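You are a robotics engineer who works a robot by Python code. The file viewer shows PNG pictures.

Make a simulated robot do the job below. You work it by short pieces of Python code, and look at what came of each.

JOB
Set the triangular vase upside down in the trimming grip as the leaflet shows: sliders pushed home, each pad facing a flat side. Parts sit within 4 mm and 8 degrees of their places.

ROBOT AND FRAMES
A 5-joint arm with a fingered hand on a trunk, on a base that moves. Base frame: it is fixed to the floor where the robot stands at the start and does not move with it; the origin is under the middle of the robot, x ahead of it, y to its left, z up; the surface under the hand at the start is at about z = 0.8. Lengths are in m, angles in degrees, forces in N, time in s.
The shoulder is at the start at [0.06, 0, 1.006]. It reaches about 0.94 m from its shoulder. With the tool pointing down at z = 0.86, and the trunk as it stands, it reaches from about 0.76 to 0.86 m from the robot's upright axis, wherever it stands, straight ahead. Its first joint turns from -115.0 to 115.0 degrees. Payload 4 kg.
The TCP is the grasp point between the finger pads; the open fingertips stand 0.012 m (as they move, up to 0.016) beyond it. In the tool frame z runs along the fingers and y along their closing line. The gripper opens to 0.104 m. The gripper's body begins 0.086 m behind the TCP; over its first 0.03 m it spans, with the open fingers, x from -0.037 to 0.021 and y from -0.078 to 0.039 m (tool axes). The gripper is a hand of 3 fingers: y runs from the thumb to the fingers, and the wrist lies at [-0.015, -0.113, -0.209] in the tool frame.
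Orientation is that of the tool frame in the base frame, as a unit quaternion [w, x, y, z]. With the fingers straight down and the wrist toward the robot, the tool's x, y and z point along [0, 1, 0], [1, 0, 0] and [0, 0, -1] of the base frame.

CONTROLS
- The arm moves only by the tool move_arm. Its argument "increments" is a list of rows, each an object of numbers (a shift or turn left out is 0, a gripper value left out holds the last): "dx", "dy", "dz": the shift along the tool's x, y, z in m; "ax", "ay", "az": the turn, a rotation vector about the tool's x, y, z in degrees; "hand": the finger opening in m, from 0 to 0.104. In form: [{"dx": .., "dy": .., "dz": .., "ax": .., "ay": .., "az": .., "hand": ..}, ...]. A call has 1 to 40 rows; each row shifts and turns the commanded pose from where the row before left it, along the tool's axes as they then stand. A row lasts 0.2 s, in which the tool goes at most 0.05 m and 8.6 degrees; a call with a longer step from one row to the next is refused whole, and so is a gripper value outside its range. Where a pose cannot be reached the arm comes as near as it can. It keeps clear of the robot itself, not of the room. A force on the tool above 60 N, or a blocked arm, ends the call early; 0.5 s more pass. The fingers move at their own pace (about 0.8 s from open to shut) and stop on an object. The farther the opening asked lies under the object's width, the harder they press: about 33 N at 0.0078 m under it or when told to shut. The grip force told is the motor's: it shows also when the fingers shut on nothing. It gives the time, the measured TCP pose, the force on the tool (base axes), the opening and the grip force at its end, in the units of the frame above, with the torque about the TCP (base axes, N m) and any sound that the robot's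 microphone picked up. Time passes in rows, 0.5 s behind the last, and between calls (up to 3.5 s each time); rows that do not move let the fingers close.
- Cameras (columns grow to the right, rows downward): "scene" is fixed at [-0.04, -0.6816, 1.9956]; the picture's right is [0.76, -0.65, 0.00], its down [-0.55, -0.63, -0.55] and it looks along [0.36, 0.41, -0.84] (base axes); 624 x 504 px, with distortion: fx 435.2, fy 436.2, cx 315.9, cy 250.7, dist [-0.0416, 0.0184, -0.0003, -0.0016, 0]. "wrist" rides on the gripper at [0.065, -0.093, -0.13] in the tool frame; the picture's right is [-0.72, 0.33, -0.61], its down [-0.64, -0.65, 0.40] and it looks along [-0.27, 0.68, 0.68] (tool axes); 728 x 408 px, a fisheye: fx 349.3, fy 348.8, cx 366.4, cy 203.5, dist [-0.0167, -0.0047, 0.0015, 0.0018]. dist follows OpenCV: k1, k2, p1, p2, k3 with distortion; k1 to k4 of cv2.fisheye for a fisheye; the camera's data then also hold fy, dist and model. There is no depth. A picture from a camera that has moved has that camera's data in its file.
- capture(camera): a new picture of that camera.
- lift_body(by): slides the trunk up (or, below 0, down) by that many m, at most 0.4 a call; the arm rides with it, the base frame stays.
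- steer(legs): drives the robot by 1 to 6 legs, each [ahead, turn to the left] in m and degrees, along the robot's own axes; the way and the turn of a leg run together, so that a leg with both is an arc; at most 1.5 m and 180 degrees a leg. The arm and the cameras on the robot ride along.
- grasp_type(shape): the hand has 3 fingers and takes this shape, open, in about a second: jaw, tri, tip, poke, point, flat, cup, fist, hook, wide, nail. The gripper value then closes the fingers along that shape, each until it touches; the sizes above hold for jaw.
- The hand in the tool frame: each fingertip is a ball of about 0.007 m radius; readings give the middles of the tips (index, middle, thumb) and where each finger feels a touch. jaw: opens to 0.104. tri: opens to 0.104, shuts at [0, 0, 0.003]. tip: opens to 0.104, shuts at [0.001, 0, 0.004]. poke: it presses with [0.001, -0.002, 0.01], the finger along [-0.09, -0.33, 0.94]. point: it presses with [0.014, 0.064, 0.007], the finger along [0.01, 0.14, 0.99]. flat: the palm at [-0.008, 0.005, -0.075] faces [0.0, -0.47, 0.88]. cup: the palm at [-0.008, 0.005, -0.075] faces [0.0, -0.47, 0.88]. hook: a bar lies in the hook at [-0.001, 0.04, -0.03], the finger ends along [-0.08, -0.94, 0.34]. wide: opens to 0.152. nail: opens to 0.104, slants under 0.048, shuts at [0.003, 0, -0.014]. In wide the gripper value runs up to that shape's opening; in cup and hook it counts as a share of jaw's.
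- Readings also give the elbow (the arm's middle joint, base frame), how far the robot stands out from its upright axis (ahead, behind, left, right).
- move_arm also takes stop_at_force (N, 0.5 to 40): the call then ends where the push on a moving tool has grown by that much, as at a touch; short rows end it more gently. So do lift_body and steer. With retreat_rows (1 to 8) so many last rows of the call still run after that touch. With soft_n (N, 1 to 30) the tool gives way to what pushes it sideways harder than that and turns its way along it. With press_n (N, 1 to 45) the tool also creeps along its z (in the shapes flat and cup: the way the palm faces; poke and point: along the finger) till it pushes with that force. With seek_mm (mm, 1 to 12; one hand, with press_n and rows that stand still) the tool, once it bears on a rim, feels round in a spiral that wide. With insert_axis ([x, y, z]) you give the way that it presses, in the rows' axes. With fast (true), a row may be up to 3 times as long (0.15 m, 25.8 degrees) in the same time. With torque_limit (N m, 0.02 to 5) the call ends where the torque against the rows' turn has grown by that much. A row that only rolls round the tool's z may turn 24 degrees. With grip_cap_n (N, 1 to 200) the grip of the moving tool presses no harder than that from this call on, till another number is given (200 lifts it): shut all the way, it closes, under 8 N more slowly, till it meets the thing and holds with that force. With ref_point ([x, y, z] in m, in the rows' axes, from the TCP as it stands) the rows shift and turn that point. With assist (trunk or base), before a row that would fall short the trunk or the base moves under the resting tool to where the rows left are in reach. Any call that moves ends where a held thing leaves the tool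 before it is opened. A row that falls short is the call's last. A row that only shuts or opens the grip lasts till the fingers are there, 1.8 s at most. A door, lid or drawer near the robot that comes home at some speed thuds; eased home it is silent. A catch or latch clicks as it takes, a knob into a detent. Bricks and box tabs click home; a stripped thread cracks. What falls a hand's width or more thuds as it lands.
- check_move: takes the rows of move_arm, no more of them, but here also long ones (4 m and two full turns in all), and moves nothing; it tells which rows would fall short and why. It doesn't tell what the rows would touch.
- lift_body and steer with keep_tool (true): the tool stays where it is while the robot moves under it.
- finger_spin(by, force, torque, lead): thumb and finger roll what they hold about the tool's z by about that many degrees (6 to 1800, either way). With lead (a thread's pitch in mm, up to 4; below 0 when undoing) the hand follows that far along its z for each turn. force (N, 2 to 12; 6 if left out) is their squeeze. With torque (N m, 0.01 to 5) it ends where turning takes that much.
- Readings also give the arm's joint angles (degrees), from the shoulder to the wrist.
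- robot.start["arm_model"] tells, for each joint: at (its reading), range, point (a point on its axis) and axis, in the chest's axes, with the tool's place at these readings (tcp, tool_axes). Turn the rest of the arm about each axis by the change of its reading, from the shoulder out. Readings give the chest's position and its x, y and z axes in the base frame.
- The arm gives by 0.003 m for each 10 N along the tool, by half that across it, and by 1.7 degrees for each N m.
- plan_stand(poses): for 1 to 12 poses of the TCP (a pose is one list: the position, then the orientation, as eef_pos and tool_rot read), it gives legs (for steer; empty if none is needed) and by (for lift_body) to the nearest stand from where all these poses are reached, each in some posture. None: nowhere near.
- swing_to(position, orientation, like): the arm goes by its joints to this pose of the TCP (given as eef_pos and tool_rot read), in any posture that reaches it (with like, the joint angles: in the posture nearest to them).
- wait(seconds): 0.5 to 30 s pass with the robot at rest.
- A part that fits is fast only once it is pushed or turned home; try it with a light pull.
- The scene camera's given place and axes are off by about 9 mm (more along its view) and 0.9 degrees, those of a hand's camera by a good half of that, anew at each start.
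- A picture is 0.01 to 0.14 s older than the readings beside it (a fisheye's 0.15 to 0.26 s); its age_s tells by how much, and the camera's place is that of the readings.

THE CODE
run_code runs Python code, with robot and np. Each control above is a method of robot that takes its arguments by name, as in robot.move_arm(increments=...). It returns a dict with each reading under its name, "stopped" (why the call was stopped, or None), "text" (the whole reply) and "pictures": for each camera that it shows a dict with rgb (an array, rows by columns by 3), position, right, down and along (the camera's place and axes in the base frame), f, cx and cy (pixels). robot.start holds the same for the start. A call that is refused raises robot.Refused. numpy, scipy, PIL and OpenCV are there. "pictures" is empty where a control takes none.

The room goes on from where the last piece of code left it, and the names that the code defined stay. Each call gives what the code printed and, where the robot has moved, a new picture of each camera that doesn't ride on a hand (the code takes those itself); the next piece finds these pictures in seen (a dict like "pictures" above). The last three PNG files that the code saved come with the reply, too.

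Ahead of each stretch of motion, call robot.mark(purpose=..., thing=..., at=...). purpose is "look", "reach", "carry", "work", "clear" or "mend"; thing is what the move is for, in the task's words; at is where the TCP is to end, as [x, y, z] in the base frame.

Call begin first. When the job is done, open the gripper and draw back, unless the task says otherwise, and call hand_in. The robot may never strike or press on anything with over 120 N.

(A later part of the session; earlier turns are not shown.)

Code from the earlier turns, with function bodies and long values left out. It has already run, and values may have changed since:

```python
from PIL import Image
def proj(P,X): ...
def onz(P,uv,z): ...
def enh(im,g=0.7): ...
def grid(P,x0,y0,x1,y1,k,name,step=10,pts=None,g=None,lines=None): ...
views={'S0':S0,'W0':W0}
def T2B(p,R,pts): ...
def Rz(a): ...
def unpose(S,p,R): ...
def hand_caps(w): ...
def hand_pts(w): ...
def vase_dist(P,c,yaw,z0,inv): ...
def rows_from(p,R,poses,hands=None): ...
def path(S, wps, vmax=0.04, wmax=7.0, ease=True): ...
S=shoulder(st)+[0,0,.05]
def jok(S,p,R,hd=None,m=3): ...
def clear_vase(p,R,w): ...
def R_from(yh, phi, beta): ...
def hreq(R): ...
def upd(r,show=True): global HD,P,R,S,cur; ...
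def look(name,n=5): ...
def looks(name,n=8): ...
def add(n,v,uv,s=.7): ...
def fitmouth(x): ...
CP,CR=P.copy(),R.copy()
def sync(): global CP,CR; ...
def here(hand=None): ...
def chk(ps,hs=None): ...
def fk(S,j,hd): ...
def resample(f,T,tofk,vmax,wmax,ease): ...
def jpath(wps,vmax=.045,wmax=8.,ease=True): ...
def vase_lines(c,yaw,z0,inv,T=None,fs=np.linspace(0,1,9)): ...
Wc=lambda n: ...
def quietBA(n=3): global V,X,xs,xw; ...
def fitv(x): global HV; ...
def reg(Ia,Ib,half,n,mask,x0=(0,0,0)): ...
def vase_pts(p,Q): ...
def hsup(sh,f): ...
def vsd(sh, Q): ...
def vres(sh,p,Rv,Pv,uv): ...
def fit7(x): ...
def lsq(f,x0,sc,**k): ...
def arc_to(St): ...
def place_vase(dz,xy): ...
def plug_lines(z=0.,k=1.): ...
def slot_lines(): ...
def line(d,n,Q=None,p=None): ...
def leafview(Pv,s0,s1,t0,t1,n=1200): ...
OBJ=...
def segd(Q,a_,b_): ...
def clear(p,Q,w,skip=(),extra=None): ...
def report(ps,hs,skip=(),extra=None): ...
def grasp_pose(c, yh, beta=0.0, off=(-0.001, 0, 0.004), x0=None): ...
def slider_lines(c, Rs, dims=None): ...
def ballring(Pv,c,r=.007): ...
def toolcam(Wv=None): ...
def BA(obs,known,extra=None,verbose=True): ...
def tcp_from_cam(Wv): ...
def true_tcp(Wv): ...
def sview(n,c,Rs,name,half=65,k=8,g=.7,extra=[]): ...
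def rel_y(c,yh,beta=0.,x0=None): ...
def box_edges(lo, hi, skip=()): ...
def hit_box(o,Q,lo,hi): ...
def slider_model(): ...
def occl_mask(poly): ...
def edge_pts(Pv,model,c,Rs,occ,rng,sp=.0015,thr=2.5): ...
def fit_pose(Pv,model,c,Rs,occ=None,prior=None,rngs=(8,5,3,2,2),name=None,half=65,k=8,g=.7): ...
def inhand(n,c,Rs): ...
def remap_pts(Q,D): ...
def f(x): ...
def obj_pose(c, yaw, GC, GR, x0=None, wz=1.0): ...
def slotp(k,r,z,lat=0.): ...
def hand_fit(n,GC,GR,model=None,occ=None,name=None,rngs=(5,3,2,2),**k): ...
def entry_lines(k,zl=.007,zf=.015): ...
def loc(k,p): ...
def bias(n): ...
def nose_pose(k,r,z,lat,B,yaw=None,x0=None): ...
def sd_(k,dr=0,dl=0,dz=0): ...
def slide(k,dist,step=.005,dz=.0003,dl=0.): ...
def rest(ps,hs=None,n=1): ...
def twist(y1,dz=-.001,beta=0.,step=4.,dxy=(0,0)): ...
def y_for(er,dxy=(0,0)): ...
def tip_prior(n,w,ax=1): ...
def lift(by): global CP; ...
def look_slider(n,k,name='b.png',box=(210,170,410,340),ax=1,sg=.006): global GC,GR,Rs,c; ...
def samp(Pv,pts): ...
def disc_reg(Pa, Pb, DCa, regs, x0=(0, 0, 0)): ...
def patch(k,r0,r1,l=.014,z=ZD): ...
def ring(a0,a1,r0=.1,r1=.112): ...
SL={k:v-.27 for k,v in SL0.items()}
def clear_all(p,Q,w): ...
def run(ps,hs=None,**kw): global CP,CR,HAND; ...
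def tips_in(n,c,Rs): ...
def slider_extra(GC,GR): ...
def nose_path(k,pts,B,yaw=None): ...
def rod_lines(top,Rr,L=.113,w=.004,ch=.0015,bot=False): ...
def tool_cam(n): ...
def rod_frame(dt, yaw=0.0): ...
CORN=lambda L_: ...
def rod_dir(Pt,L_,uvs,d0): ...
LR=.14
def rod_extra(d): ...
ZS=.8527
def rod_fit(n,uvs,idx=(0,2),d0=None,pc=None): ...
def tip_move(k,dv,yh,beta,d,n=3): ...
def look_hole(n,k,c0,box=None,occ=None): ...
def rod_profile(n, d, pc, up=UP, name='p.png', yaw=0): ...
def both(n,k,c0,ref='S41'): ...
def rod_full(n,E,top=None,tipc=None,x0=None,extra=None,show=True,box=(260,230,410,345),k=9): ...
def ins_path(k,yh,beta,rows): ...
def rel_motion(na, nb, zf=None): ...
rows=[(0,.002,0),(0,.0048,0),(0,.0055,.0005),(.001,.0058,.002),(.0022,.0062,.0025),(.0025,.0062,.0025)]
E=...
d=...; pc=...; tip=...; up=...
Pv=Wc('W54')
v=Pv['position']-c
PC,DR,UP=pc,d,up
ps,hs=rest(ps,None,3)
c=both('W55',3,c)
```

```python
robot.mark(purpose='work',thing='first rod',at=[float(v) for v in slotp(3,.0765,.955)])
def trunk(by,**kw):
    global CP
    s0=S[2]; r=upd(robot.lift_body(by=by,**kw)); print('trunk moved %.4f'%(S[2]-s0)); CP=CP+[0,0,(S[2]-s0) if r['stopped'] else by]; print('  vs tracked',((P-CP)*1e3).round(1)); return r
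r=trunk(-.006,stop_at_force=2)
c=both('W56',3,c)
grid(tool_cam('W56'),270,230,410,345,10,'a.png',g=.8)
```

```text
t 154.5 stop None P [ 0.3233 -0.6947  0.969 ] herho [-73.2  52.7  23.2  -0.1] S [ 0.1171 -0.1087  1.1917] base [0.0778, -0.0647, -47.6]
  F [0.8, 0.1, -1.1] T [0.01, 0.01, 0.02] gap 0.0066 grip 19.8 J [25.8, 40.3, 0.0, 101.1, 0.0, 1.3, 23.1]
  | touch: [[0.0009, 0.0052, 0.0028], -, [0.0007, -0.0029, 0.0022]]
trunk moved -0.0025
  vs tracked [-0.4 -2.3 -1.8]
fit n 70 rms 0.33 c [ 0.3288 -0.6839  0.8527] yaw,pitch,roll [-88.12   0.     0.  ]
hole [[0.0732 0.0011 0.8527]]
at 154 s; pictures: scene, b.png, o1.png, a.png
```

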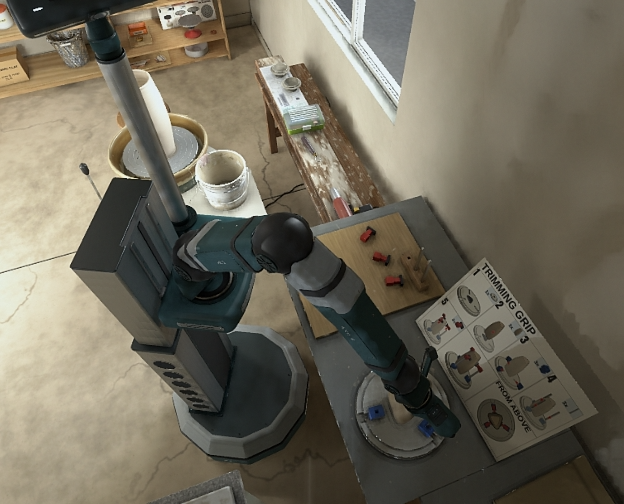

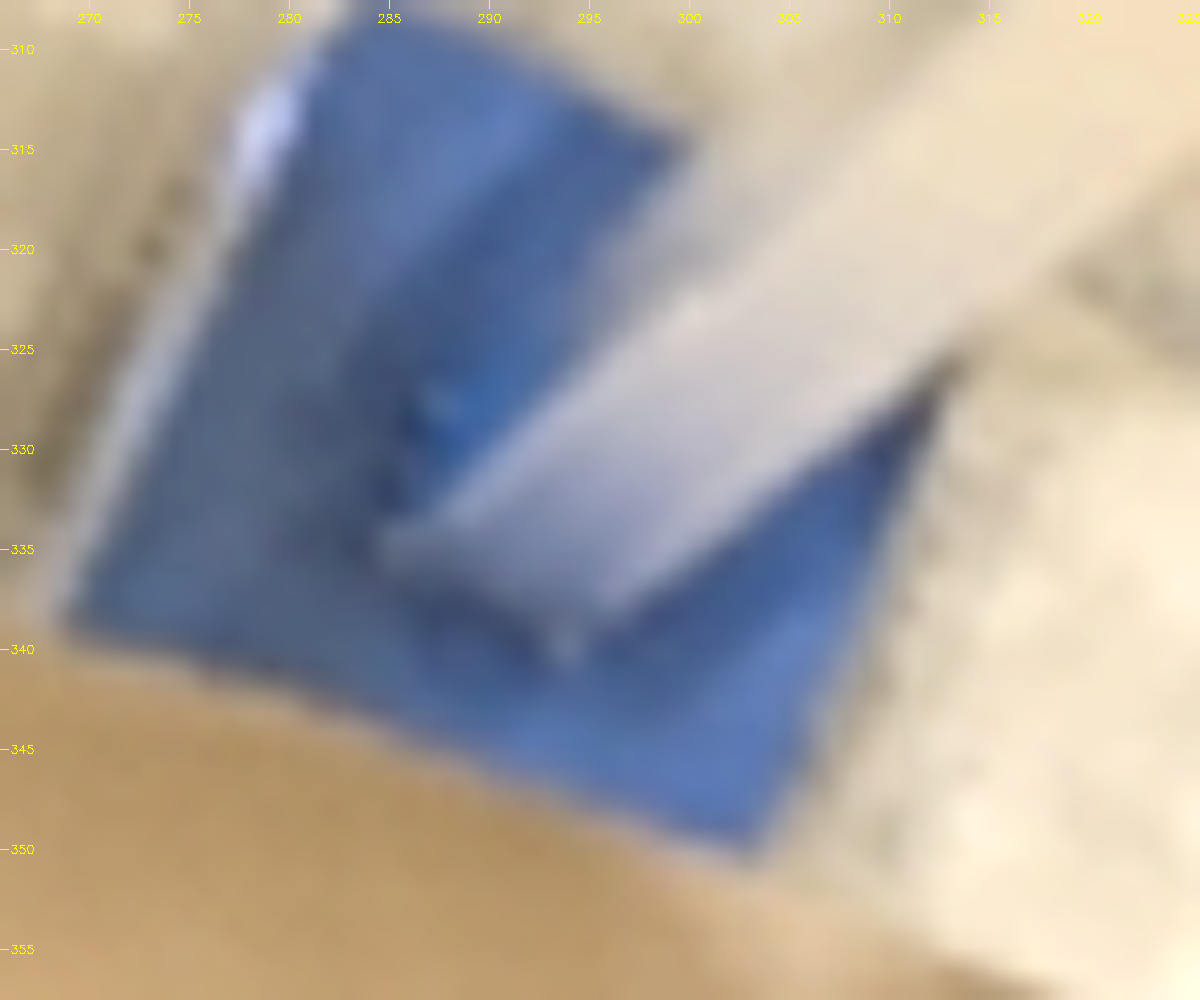

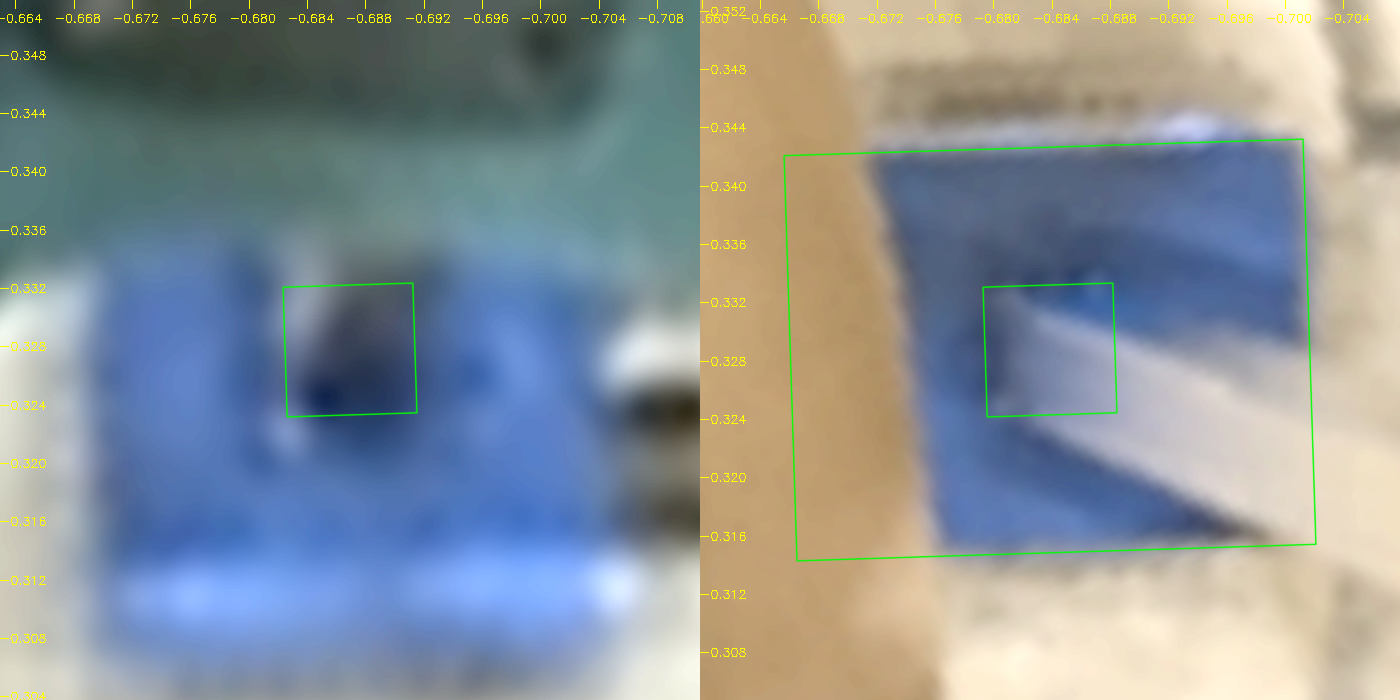

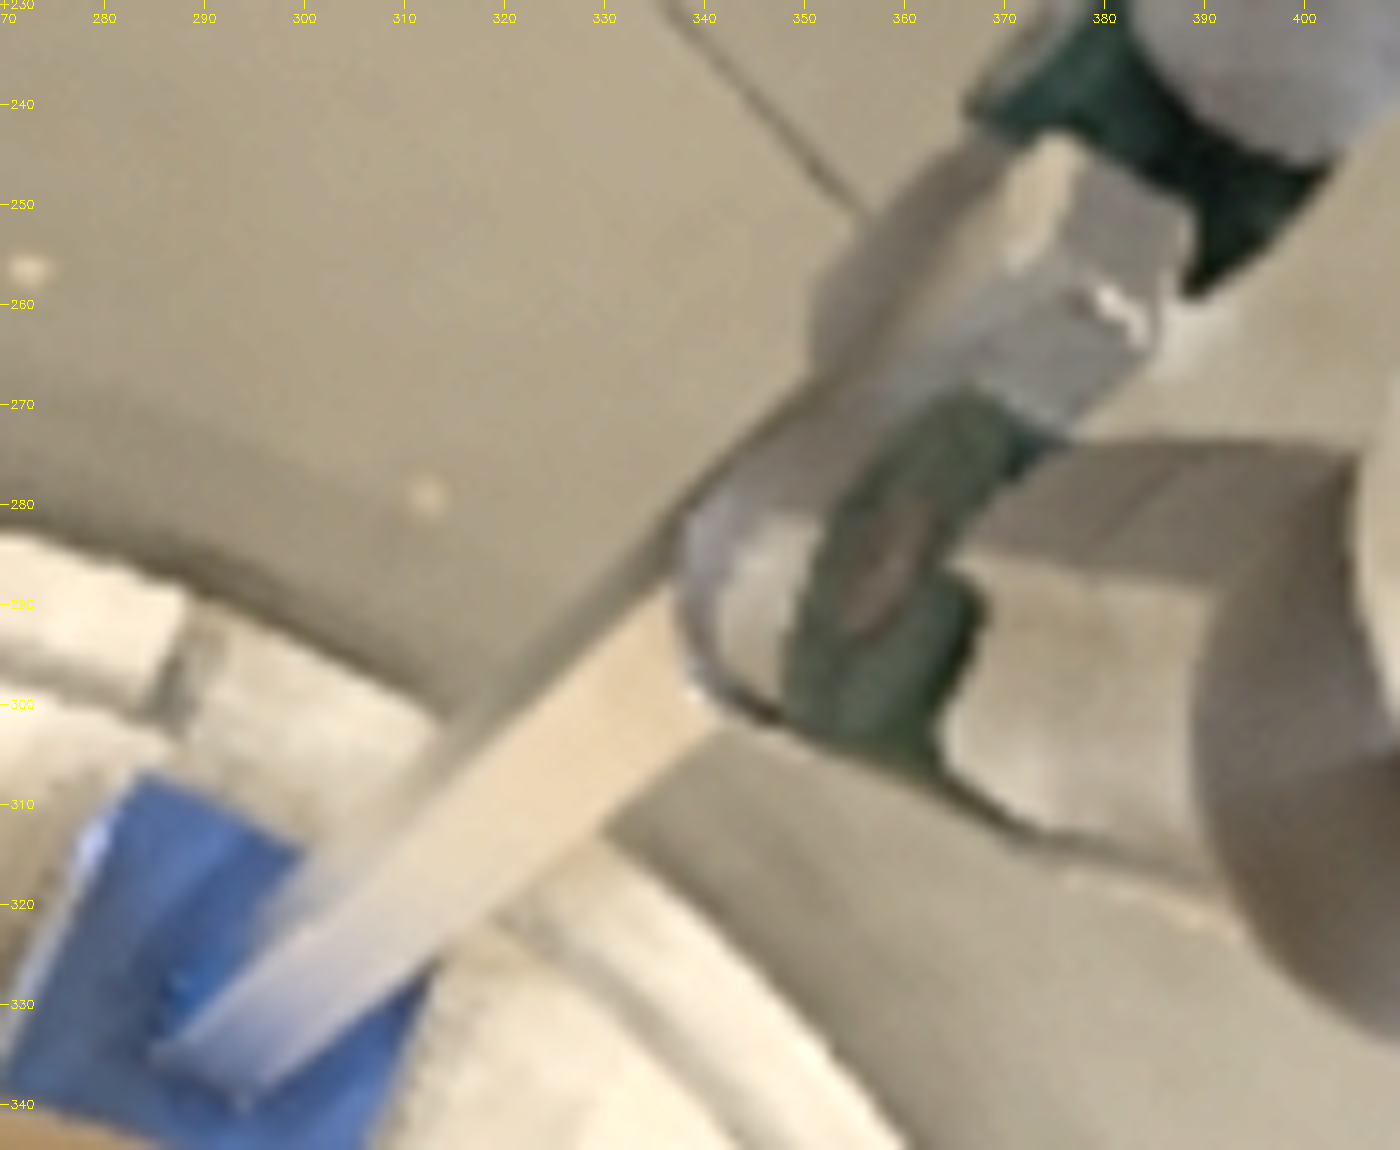

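```python
rows=[(-.002,.001,-.0005),(-.0045,.0028,-.002),(-.0065,.004,-.005),(-.007,.0045,-.009),(-.007,.0045,-.013),(-.007,.0045,-.016),(-.007,.0045,-.019),(-.007,.0045,-.022),(-.007,.0045,-.025)]
ps=ins_path(3,SL[3]-3.3,1.5,rows); ps,hs=rest(ps)
print([clear_all(q,Q,.006)[0] for q,Q in ps]); Pb=P.copy()
r=run(ps,[0.]*len(ps),stop_at_force=3,grip_cap_n=10); print(P-Pb)
look('W57',8); grid(tool_cam('W57'),270,230,410,345,10,'a.png',g=.8)
Image.fromarray(enh(Wc('W57')['rgb'],.8)).resize((1456,816),Image.BICUBIC).save('w.png')
```

```text
[15, 12, 10, 8, 7, 7, 6, 5, 5, 5]
t 156.4 stop stopped in row 7: the force on the tool changed by as much as was asked; the commanded pose now lies on the row's line, as far along as the tool got P [ 0.3265 -0.6873  0.9562] herho [-72.7  52.2  23.7  -0. ] S [ 0.117  -0.1086  1.1917] base [0.0778, -0.0647, -47.6]
  F [0.1, -0.3, -0.3] T [-0.04, -0.01, 0.0] gap 0.0069 grip 10.1 J [25.3, 41.3, 0.0, 102.4, 0.0, -1.4, 23.7]
  | touch: [[0.0014, 0.0043, 0.0037], -, [0.0004, -0.0037, 0.0017]]
  | joints allow a turn about the tool's z of: [0.0, 0.0]
  | stopped in row 7: the force on the tool changed by as much as was asked; the commanded pose now lies on the row's line, as far along as the tool got
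  off aim mm [-1.5 -2.1 10.4] deg [0.07 0.23 0.05]
[ 0.0032  0.0074 -0.0128]
at 156 s; pictures: scene, a.png, w.png
```

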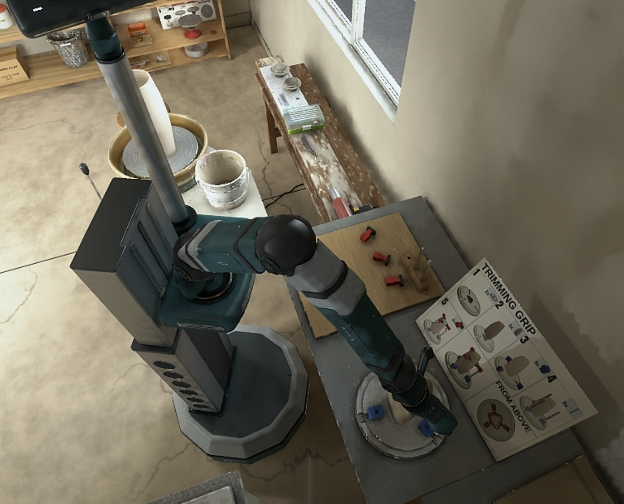

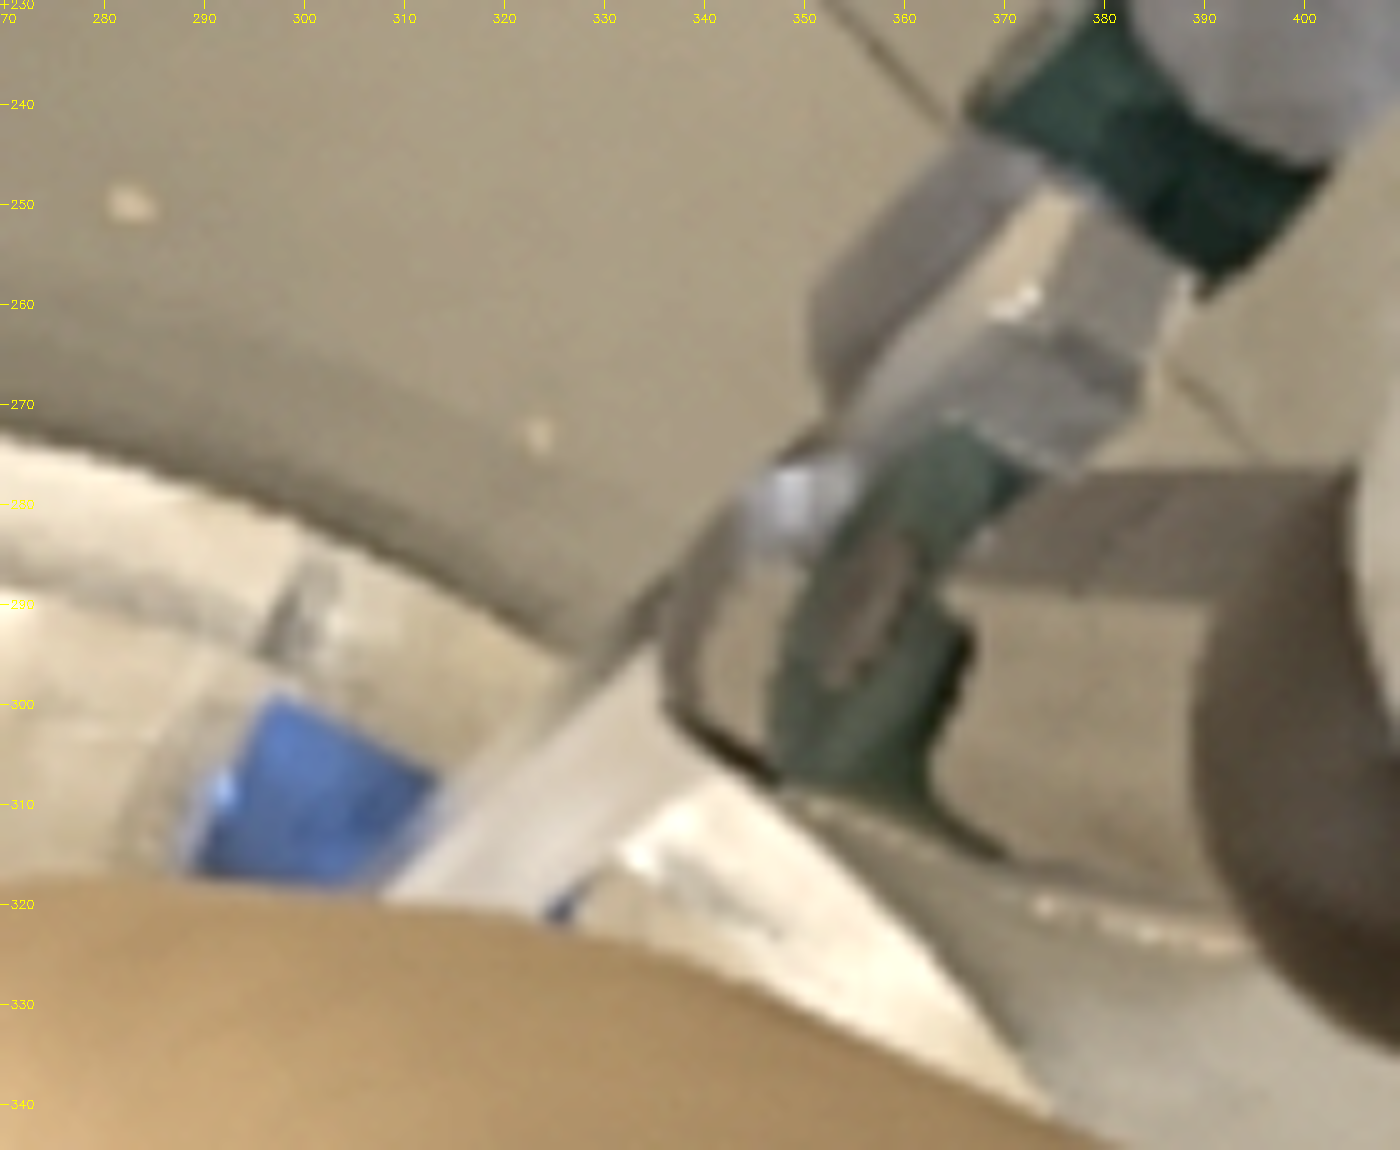

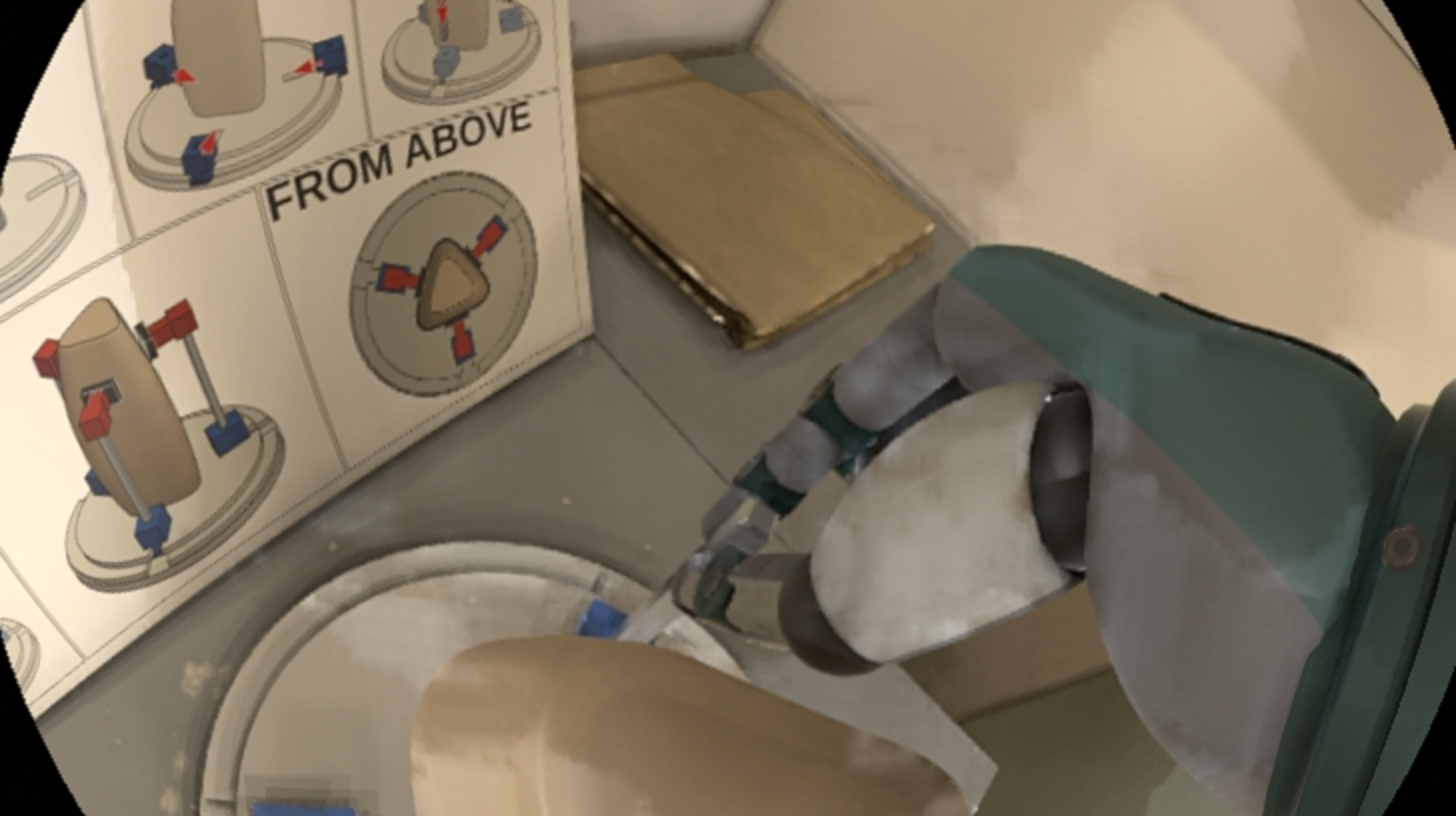

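```python
Pv=Wc('W32'); cA32=np.array([.5621,-.0857,.8474])
for dd in(.014,.016,.018,.020,.022): print(dd,proj(Pv,T2B(cA32,Rz(3.54),np.array([[.00445,-.00445,-dd]]))).round(1))
OBJ['R3']=(slotp(3,.0762,.85),slotp(3,.0762,.972),.006)
OT=np.array([.001,.0006,.0026]); BETA=-2.
r2=np.array([.6598,-.3552,.9565])
gR,QR=grasp_pose(r2-[0,0,.02],-21,BETA,OT,[52,-5]); print(gR)
h,e,rho,_=unpose(S,CP,CR)
pre=gR[:3]+[-.003,.002,.045]
ps0=[(CP.copy(),CR.copy())]*2
wps=[np.r_[CP,e,rho,.02],np.r_[CP+[0,-.001,.032],e+1,rho,.021],np.r_[CP+[.03,-.003,.068],e+3,rho-3,.026],np.r_[.47,-.56,1.035,55,8,.03],np.r_[.60,-.405,1.01,52,-2,.032],np.r_[pre,gR[3:],.032]]
ps,hs=path(S,wps,.042,8); ps=ps0+ps; hs=[.016,.02]+hs; ps,hs=rest(ps,hs,2)
ok=report(ps,hs,skip=('R3',))
print([round((segd(T2B(q,Q,np.array([[0,w/2+.005,.003],[0,-w/2-.007,.002]])),*OBJ['R3'][:2]).min()-.01)*1e3) for (q,Q),w in zip(ps,hs)])
```

```text
0.014 [[329.2 258.8]]
0.016 [[328.  258.9]]
0.018 [[326.7 258.9]]
0.02 [[325.5 259. ]]
0.022 [[324.3 259. ]]
[ 0.6589 -0.3557  0.9391 50.8504 -5.7729]
19 [('vase', 7), ('vase', 7), ('vase', 10), ('vase', 24), ('vase', 32), ('vase', 33), ('vase', 50), ('vase', 76), ('vase', 107), ('leaf', 113), ('leaf', 98), ('leaf', 83), ('leaf', 70), ('rod3', 47), ('rod3', 28), ('rod2', 20), ('rod2', 18), ('rod2', 18), ('rod2', 18)]
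J min [-22.  26.  96.  -2.  -6.] max [ 25.  41. 113.  13.  24.]
every row is in reach
[3, 5, 6, 21, 54, 79, 108, 142, 180, 220, 260, 300, 337, 374, 410, 436, 449, 449, 449]
at 156 s; pictures: scene
```

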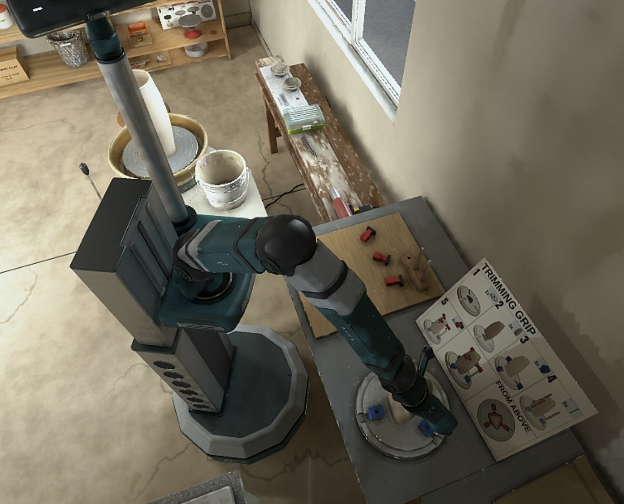

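```python
robot.mark(purpose='clear',thing='first rod',at=[float(v) for v in CP+[0,0,.04]])
r=run(ps[:2],hs[:2])
look('W58',6); grid(tool_cam('W58'),270,230,410,345,8,'a.png',g=.8)
robot.mark(purpose='reach',thing='second rod',at=[float(v) for v in gR[:3]])
r=run(ps[2:],hs[2:])
look('W59',10); Pv=Wc('W59')
grid(Pv,230,230,420,350,7,'b.png',g=.8,lines=rod_lines(r2,Rz(-21)))
S59=looks('S59',12); grid(S59,350,355,460,465,9,'s.png',g=.8,lines=[[slotp(3,.0762,ZS),slotp(3,.0762,.974)]])
```

```text
t 157.9 stop None P [ 0.3265 -0.6874  0.9562] herho [-72.7  52.2  23.7  -0. ] S [ 0.1171 -0.1087  1.1918] base [0.0778, -0.0647, -47.6]
  F [0.7, -0.3, -0.7] T [0.0, -0.03, 0.02] gap 0.0227 grip 0.1 J [25.3, 41.3, 0.0, 102.4, 0.0, -1.4, 23.7]
  | mean force: [-0.03, 0.06, 0.16]
  | joints allow a turn about the tool's z of: [0.0, 0.0]
  off aim mm [ 0.  -0.1  0. ] deg [0. 0. 0.]
t 161.7 stop None P [ 0.6579 -0.3549  0.9843] herho [-25.6  50.6  -5.7  -0. ] S [ 0.1173 -0.1086  1.1918] base [0.0777, -0.0647, -47.6]
  F [-0.9, 0.4, 0.3] T [0.03, 0.03, -0.01] gap 0.0311 grip 0.1 J [-21.8, 35.3, 0.0, 107.0, 0.0, -1.8, -5.8]
  | mean force: [0.25, 0.39, 0.12]
  | joints allow a turn about the tool's z of: [0.0, 0.0]
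  off aim mm [ 2.  -1.2  0.2] deg [-0.07 -0.23 -0.1 ]
at 162 s; pictures: scene, a.png, b.png, s.png
```

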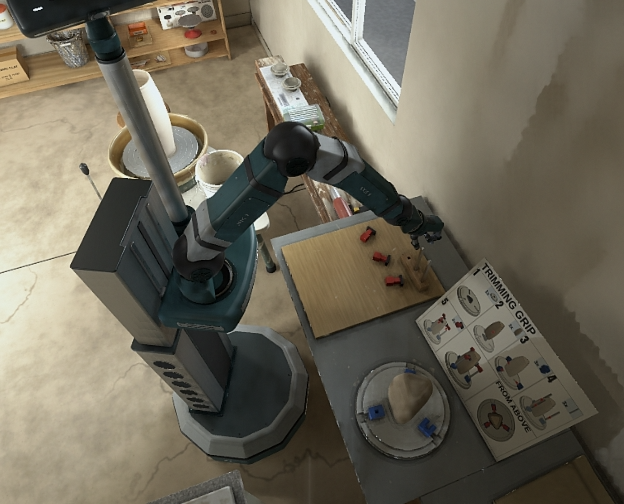

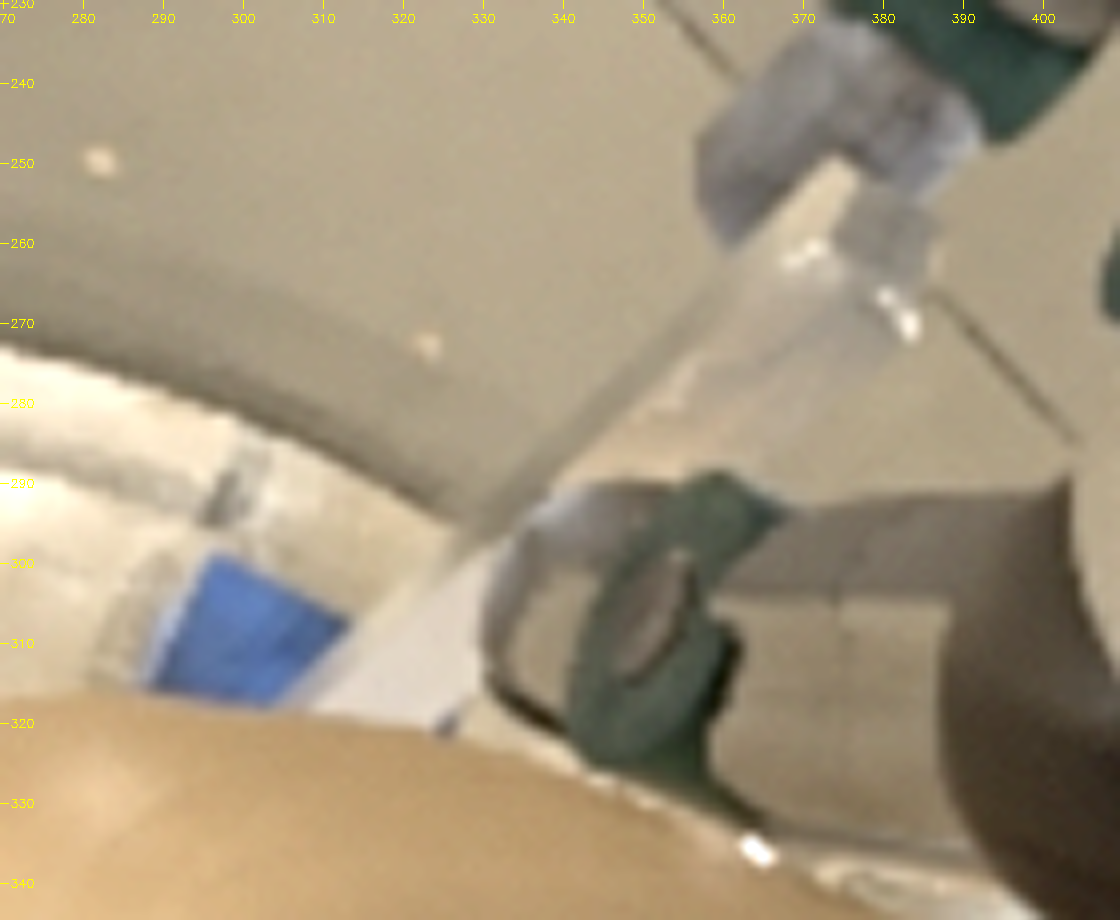

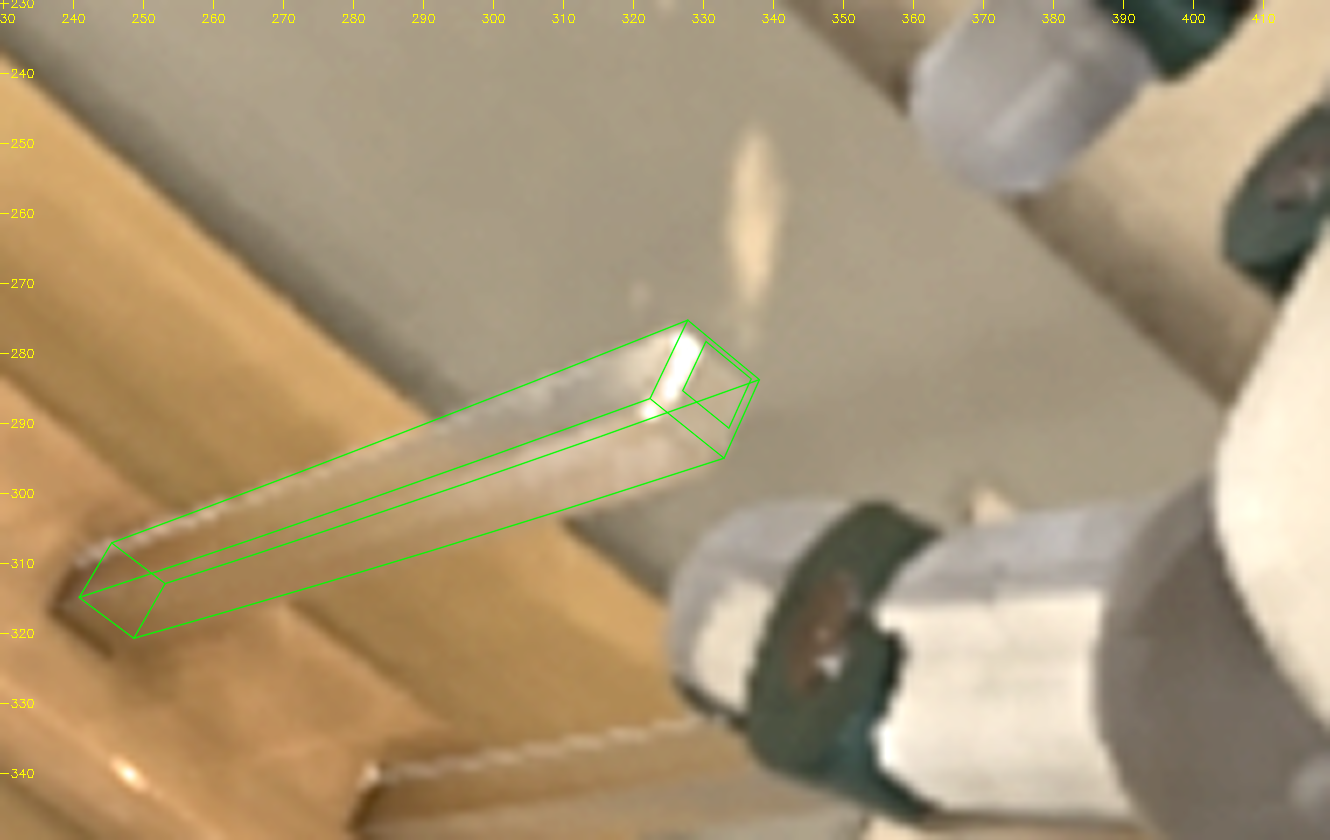

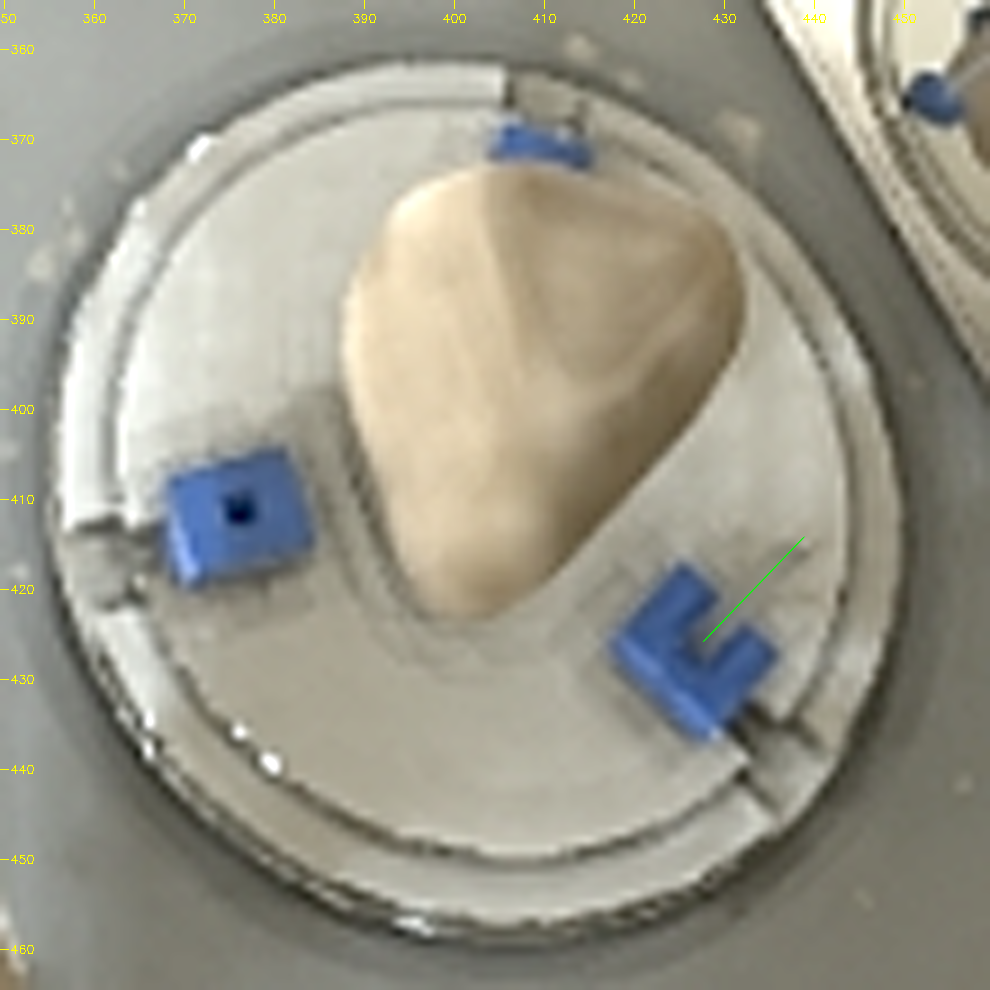

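```python
f_=onz(Pv,(236.5,316.5),.8414).ravel()+Rz(-21)@[.0045,-.0045,0]; print('foot',f_)
for z in(.955,.957,.959): print(onz(Pv,(331.7,285.8),z).ravel())
B=bias('W59'); print(B)
```

```text
foot [ 0.6582 -0.3532  0.8414]
[ 0.6596 -0.3562  0.955 ]
[ 0.6588 -0.3547  0.957 ]
[ 0.6579 -0.3533  0.959 ]
[-0.002   0.0004  0.0004]
at 162 s; pictures: none, as the robot has not moved
```

```python
rt=np.array([.6585,-.354,.958])
gR,QR=grasp_pose(rt+[0,0,-.02]+B,-21,BETA,OT,[52,-5])
h,e,rho,_=unpose(S,CP,CR)
ps,hs=path(S,[np.r_[CP,e,rho,.032],np.r_[gR[:3]+[0,0,.022],gR[3:],.028],np.r_[gR,.022]],.016,5); ps,hs=rest(ps,hs,2)
r=run(ps,hs)
look('W60',10); Pv=Wc('W60'); p_,Q_=tcp_from_cam(views['W60'])
grid(Pv,240,220,420,340,8,'a.png',g=.8,lines=rod_lines(rt,Rz(-21)),pts=p_+views['W60']['tips']@Q_.T)
```

```text
t 163.6 stop None P [ 0.6559 -0.3545  0.9414] herho [-25.6  50.6  -5.7   0. ] S [ 0.1172 -0.1086  1.1918] base [0.0778, -0.0647, -47.6]
  F [0.1, 0.4, 0.3] T [0.0, 0.03, -0.04] gap 0.0192 grip 0.2 J [-21.8, 40.4, 0.0, 107.0, 0.0, -6.9, -5.8]
  | mean force: [0.12, 0.26, -0.04]
  | joints allow a turn about the tool's z of: [0.0, 0.0]
  off aim mm [ 0.3 -0.4  0.4] deg [-0.07 -0.23 -0.05]
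at 164 s; pictures: scene, a.png
```

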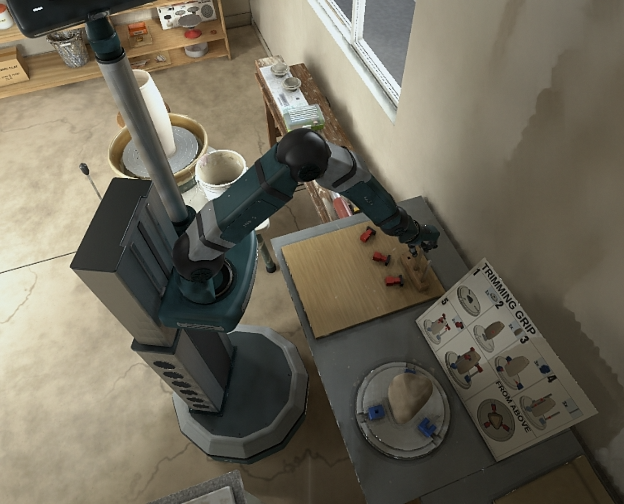

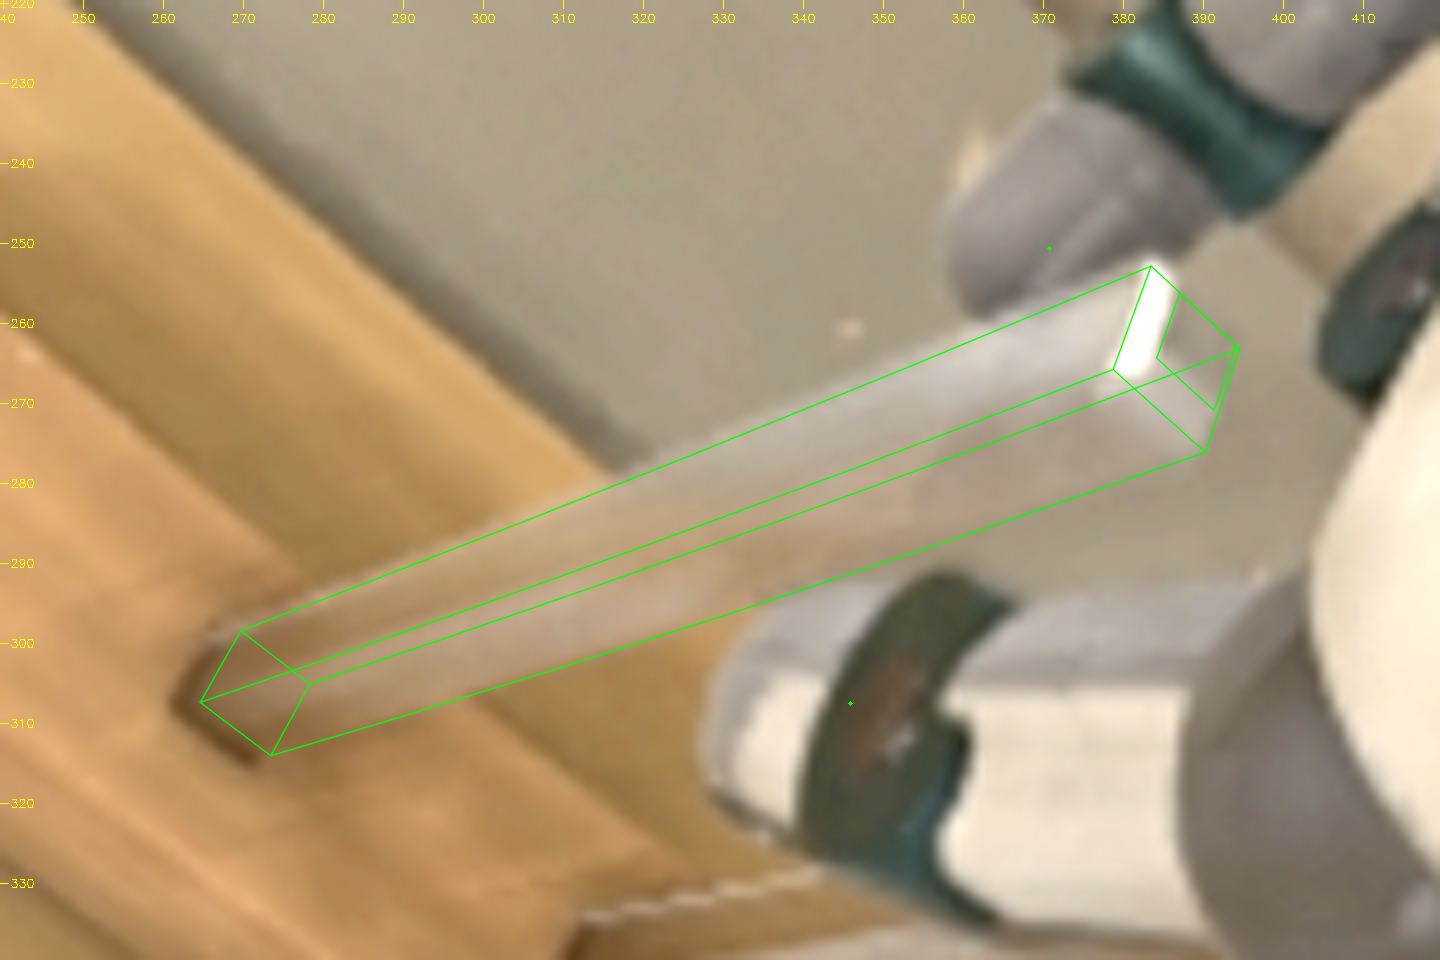

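```python
t_=Q_.T@(rt-p_); d_=-Q_[2]; at=t_+d_*(.0026-t_[2])/d_[2]; print(at*1e3,t_*1e3)
dv=np.r_[(OT-at)[:2],0]; dv=-CR@dv; dv[2]=0; print(dv)
if np.linalg.norm(dv)<.003:
    ps=line(dv,1)*3; r=run(ps,[.016,.011,0.],grip_cap_n=20); print(cur['fingertips'])
    robot.mark(purpose='carry',thing='second rod',at=[float(v) for v in slotp(1,.0765,.955)])
    ps=[line([0,0,z],1)[0] for z in(.003,.009,.018,.03,.042,.05)]; ps,hs=rest(ps,None,2)
    r=run(ps,None)
    look('W61',10); grid(tool_cam('W61'),240,230,410,350,8,'a.png',g=.8)
```

```text
[0.1685 1.3682 2.6   ] [ -1.035    2.1068 -16.3446]
[ 0.0004 -0.001   0.    ]
t 165.4 stop None P [ 0.6562 -0.3543  0.9413] herho [-25.6  50.6  -5.7  -0. ] S [ 0.1173 -0.1086  1.1918] base [0.0778, -0.0647, -47.6]
  F [0.3, -0.2, -0.7] T [0.01, -0.08, 0.0] gap 0.0108 grip 19.6 J [-21.8, 40.7, 0.0, 106.7, 0.0, -6.9, -5.8]
  | mean force: [0.28, -0.14, 0.09]
  | touch: [[0.0013, 0.0044, 0.0016], -, [0.0008, -0.0042, 0.0019]]
  | joints allow a turn about the tool's z of: [0.0, 0.0]
  off aim mm [0.2 0.8 0.3] deg [-0.07 -0.23  0.02]
[[0.0016, 0.0078, 0.002], [-0.0087, -0.0037, -0.055], [0.0008, -0.0092, 0.0002]]
t 167.1 stop None P [ 0.6554 -0.3552  0.9916] herho [-25.8  50.6  -5.8   0.1] S [ 0.1172 -0.1086  1.1918] base [0.0778, -0.0647, -47.6]
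  F [0.2, -0.4, -0.8] T [-0.01, 0.04, -0.03] gap 0.0097 grip 20.1 J [-21.7, 34.3, 0.0, 107.2, 0.0, -1.0, -5.9]
  | mean force: [-0.32, 0.5, -0.52]
  | touch: [[0.0012, 0.0042, 0.0017], -, [-0.0004, -0.004, 0.0018]]
  | joints allow a turn about the tool's z of: [0.0, 0.0]
  off aim mm [-0.6 -0.1  0.6] deg [-0.07 -0.23  0.02]
at 167 s; pictures: scene, a.png
```

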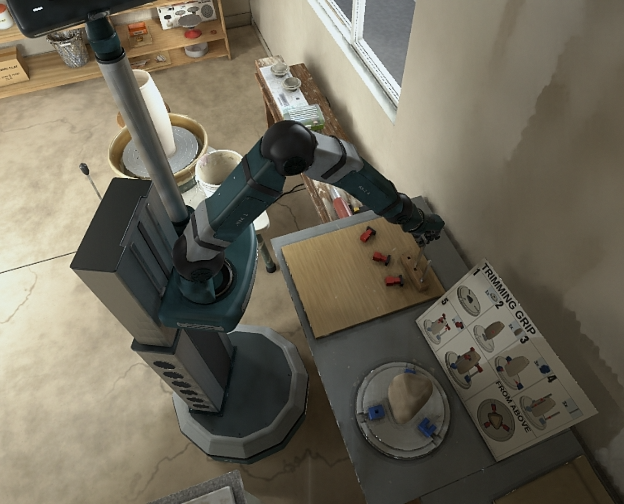

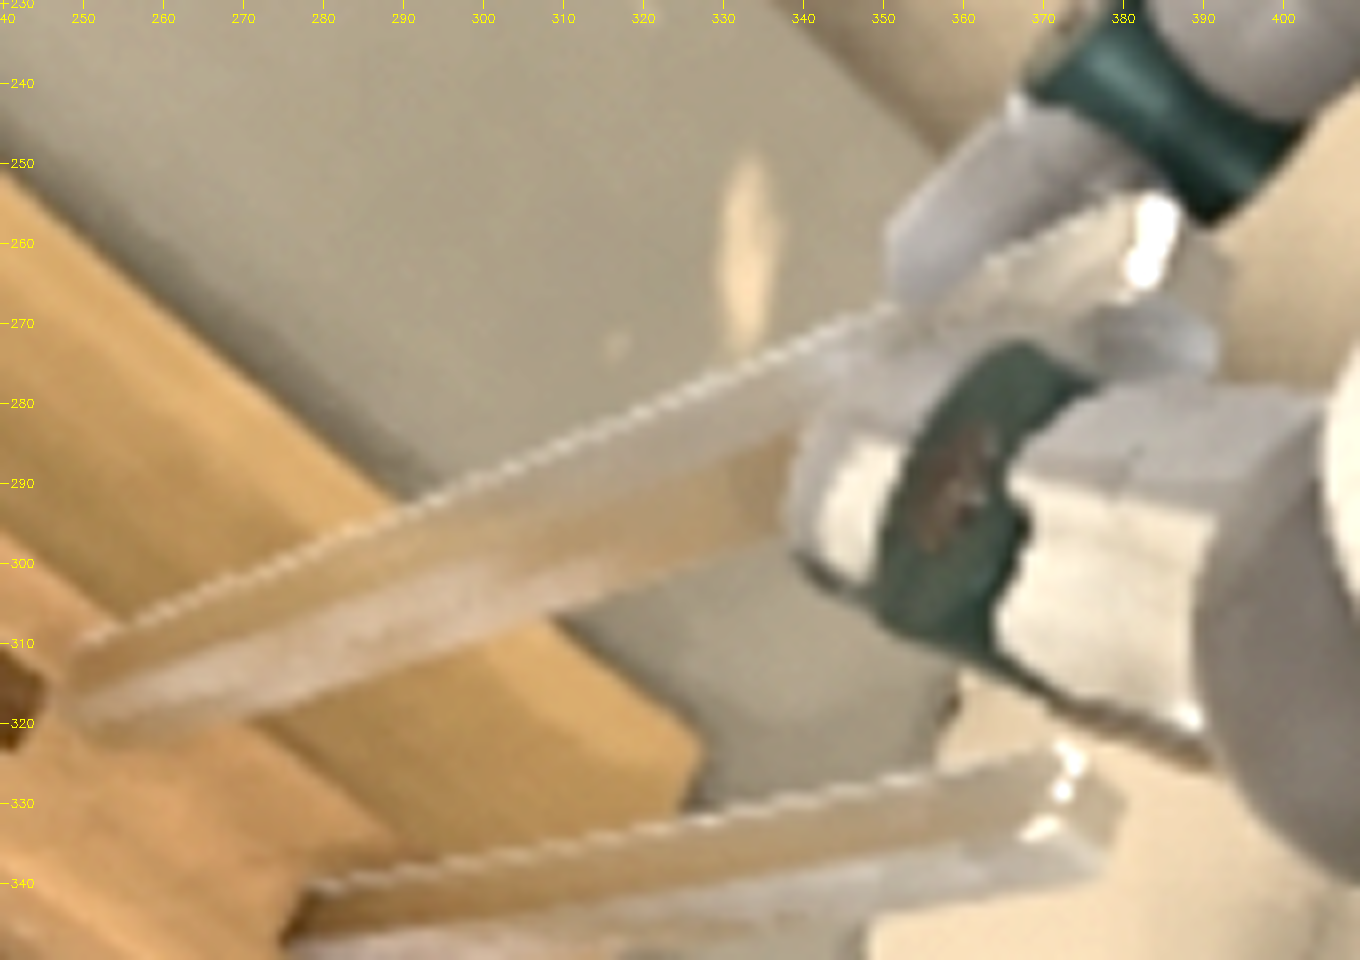

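```python
UP=.019
E={'u':[(250,309.7),(280,296.5),(310,284),(345,269.5),(381,254.3)],'n':[(248.5,318),(280,305.5),(310,294),(338,283.5)],'l':[(260,322),(285,314.5),(308,307),(335,297.8)]}
pc,d,up,yw,tip=rod_full('W61',E,top=(388.5,263.5),tipc={'n':(246,318.5),'u':(249.7,310)},x0=[.5,.3,3,-2,0,19],box=(235,230,410,350),k=8)
PC,DR,UP=pc,d,up; LP=LR-UP
OBJ.pop('rod2',None)
yh1=SL[1]-90-yw; b1=np.degrees(np.arcsin(DR[1]))
gI,QI=grasp_pose(slotp(1,.0762,ZS+.008),yh1,b1,PC+LP*DR,[52,-3]); print(gI,QI@DR)
h,e,rho,_=unpose(S,CP,CR)
wps=[np.r_[CP,e,rho,0],np.r_[.595,-.365,1.0,e,rho,0],np.r_[.50,-.465,1.005,e,rho,0],np.r_[gI[:3]+[.012,.012,.018],gI[3:],0],np.r_[gI,0]]
ps,hs=path(S,wps,.03,6); ps,hs=rest(ps,hs,2)
ok=report(ps,[.012]*len(ps),extra=rod_extra(DR))
```

```text
pc,tilt,yaw,up [ 0.25  0.53  3.81 -4.56  3.89 18.61] rms 0.85 base dir [-0.038  0.016 -0.999] yaw base -17.1
[ 0.3823 -0.5739  0.9842 48.4467  0.137 ] [ 0.0598  0.0319 -0.9977]
17 [('rack', 23), ('rod3', 31), ('P3', 40), ('P3', 54), ('floor', 66), ('floor', 67), ('floor', 68), ('floor', 68), ('floor', 68), ('floor', 68), ('S1', 61), ('S1', 40), ('S1', 22), ('S1', 6), ('S1', -2), ('S1', -2), ('S1', -2)]
J min [-21.  24. 109. -11.  -6.] max [ 14.  33. 123.  -1.   0.]
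every row is in reach
at 167 s; pictures: scene, a.png
```

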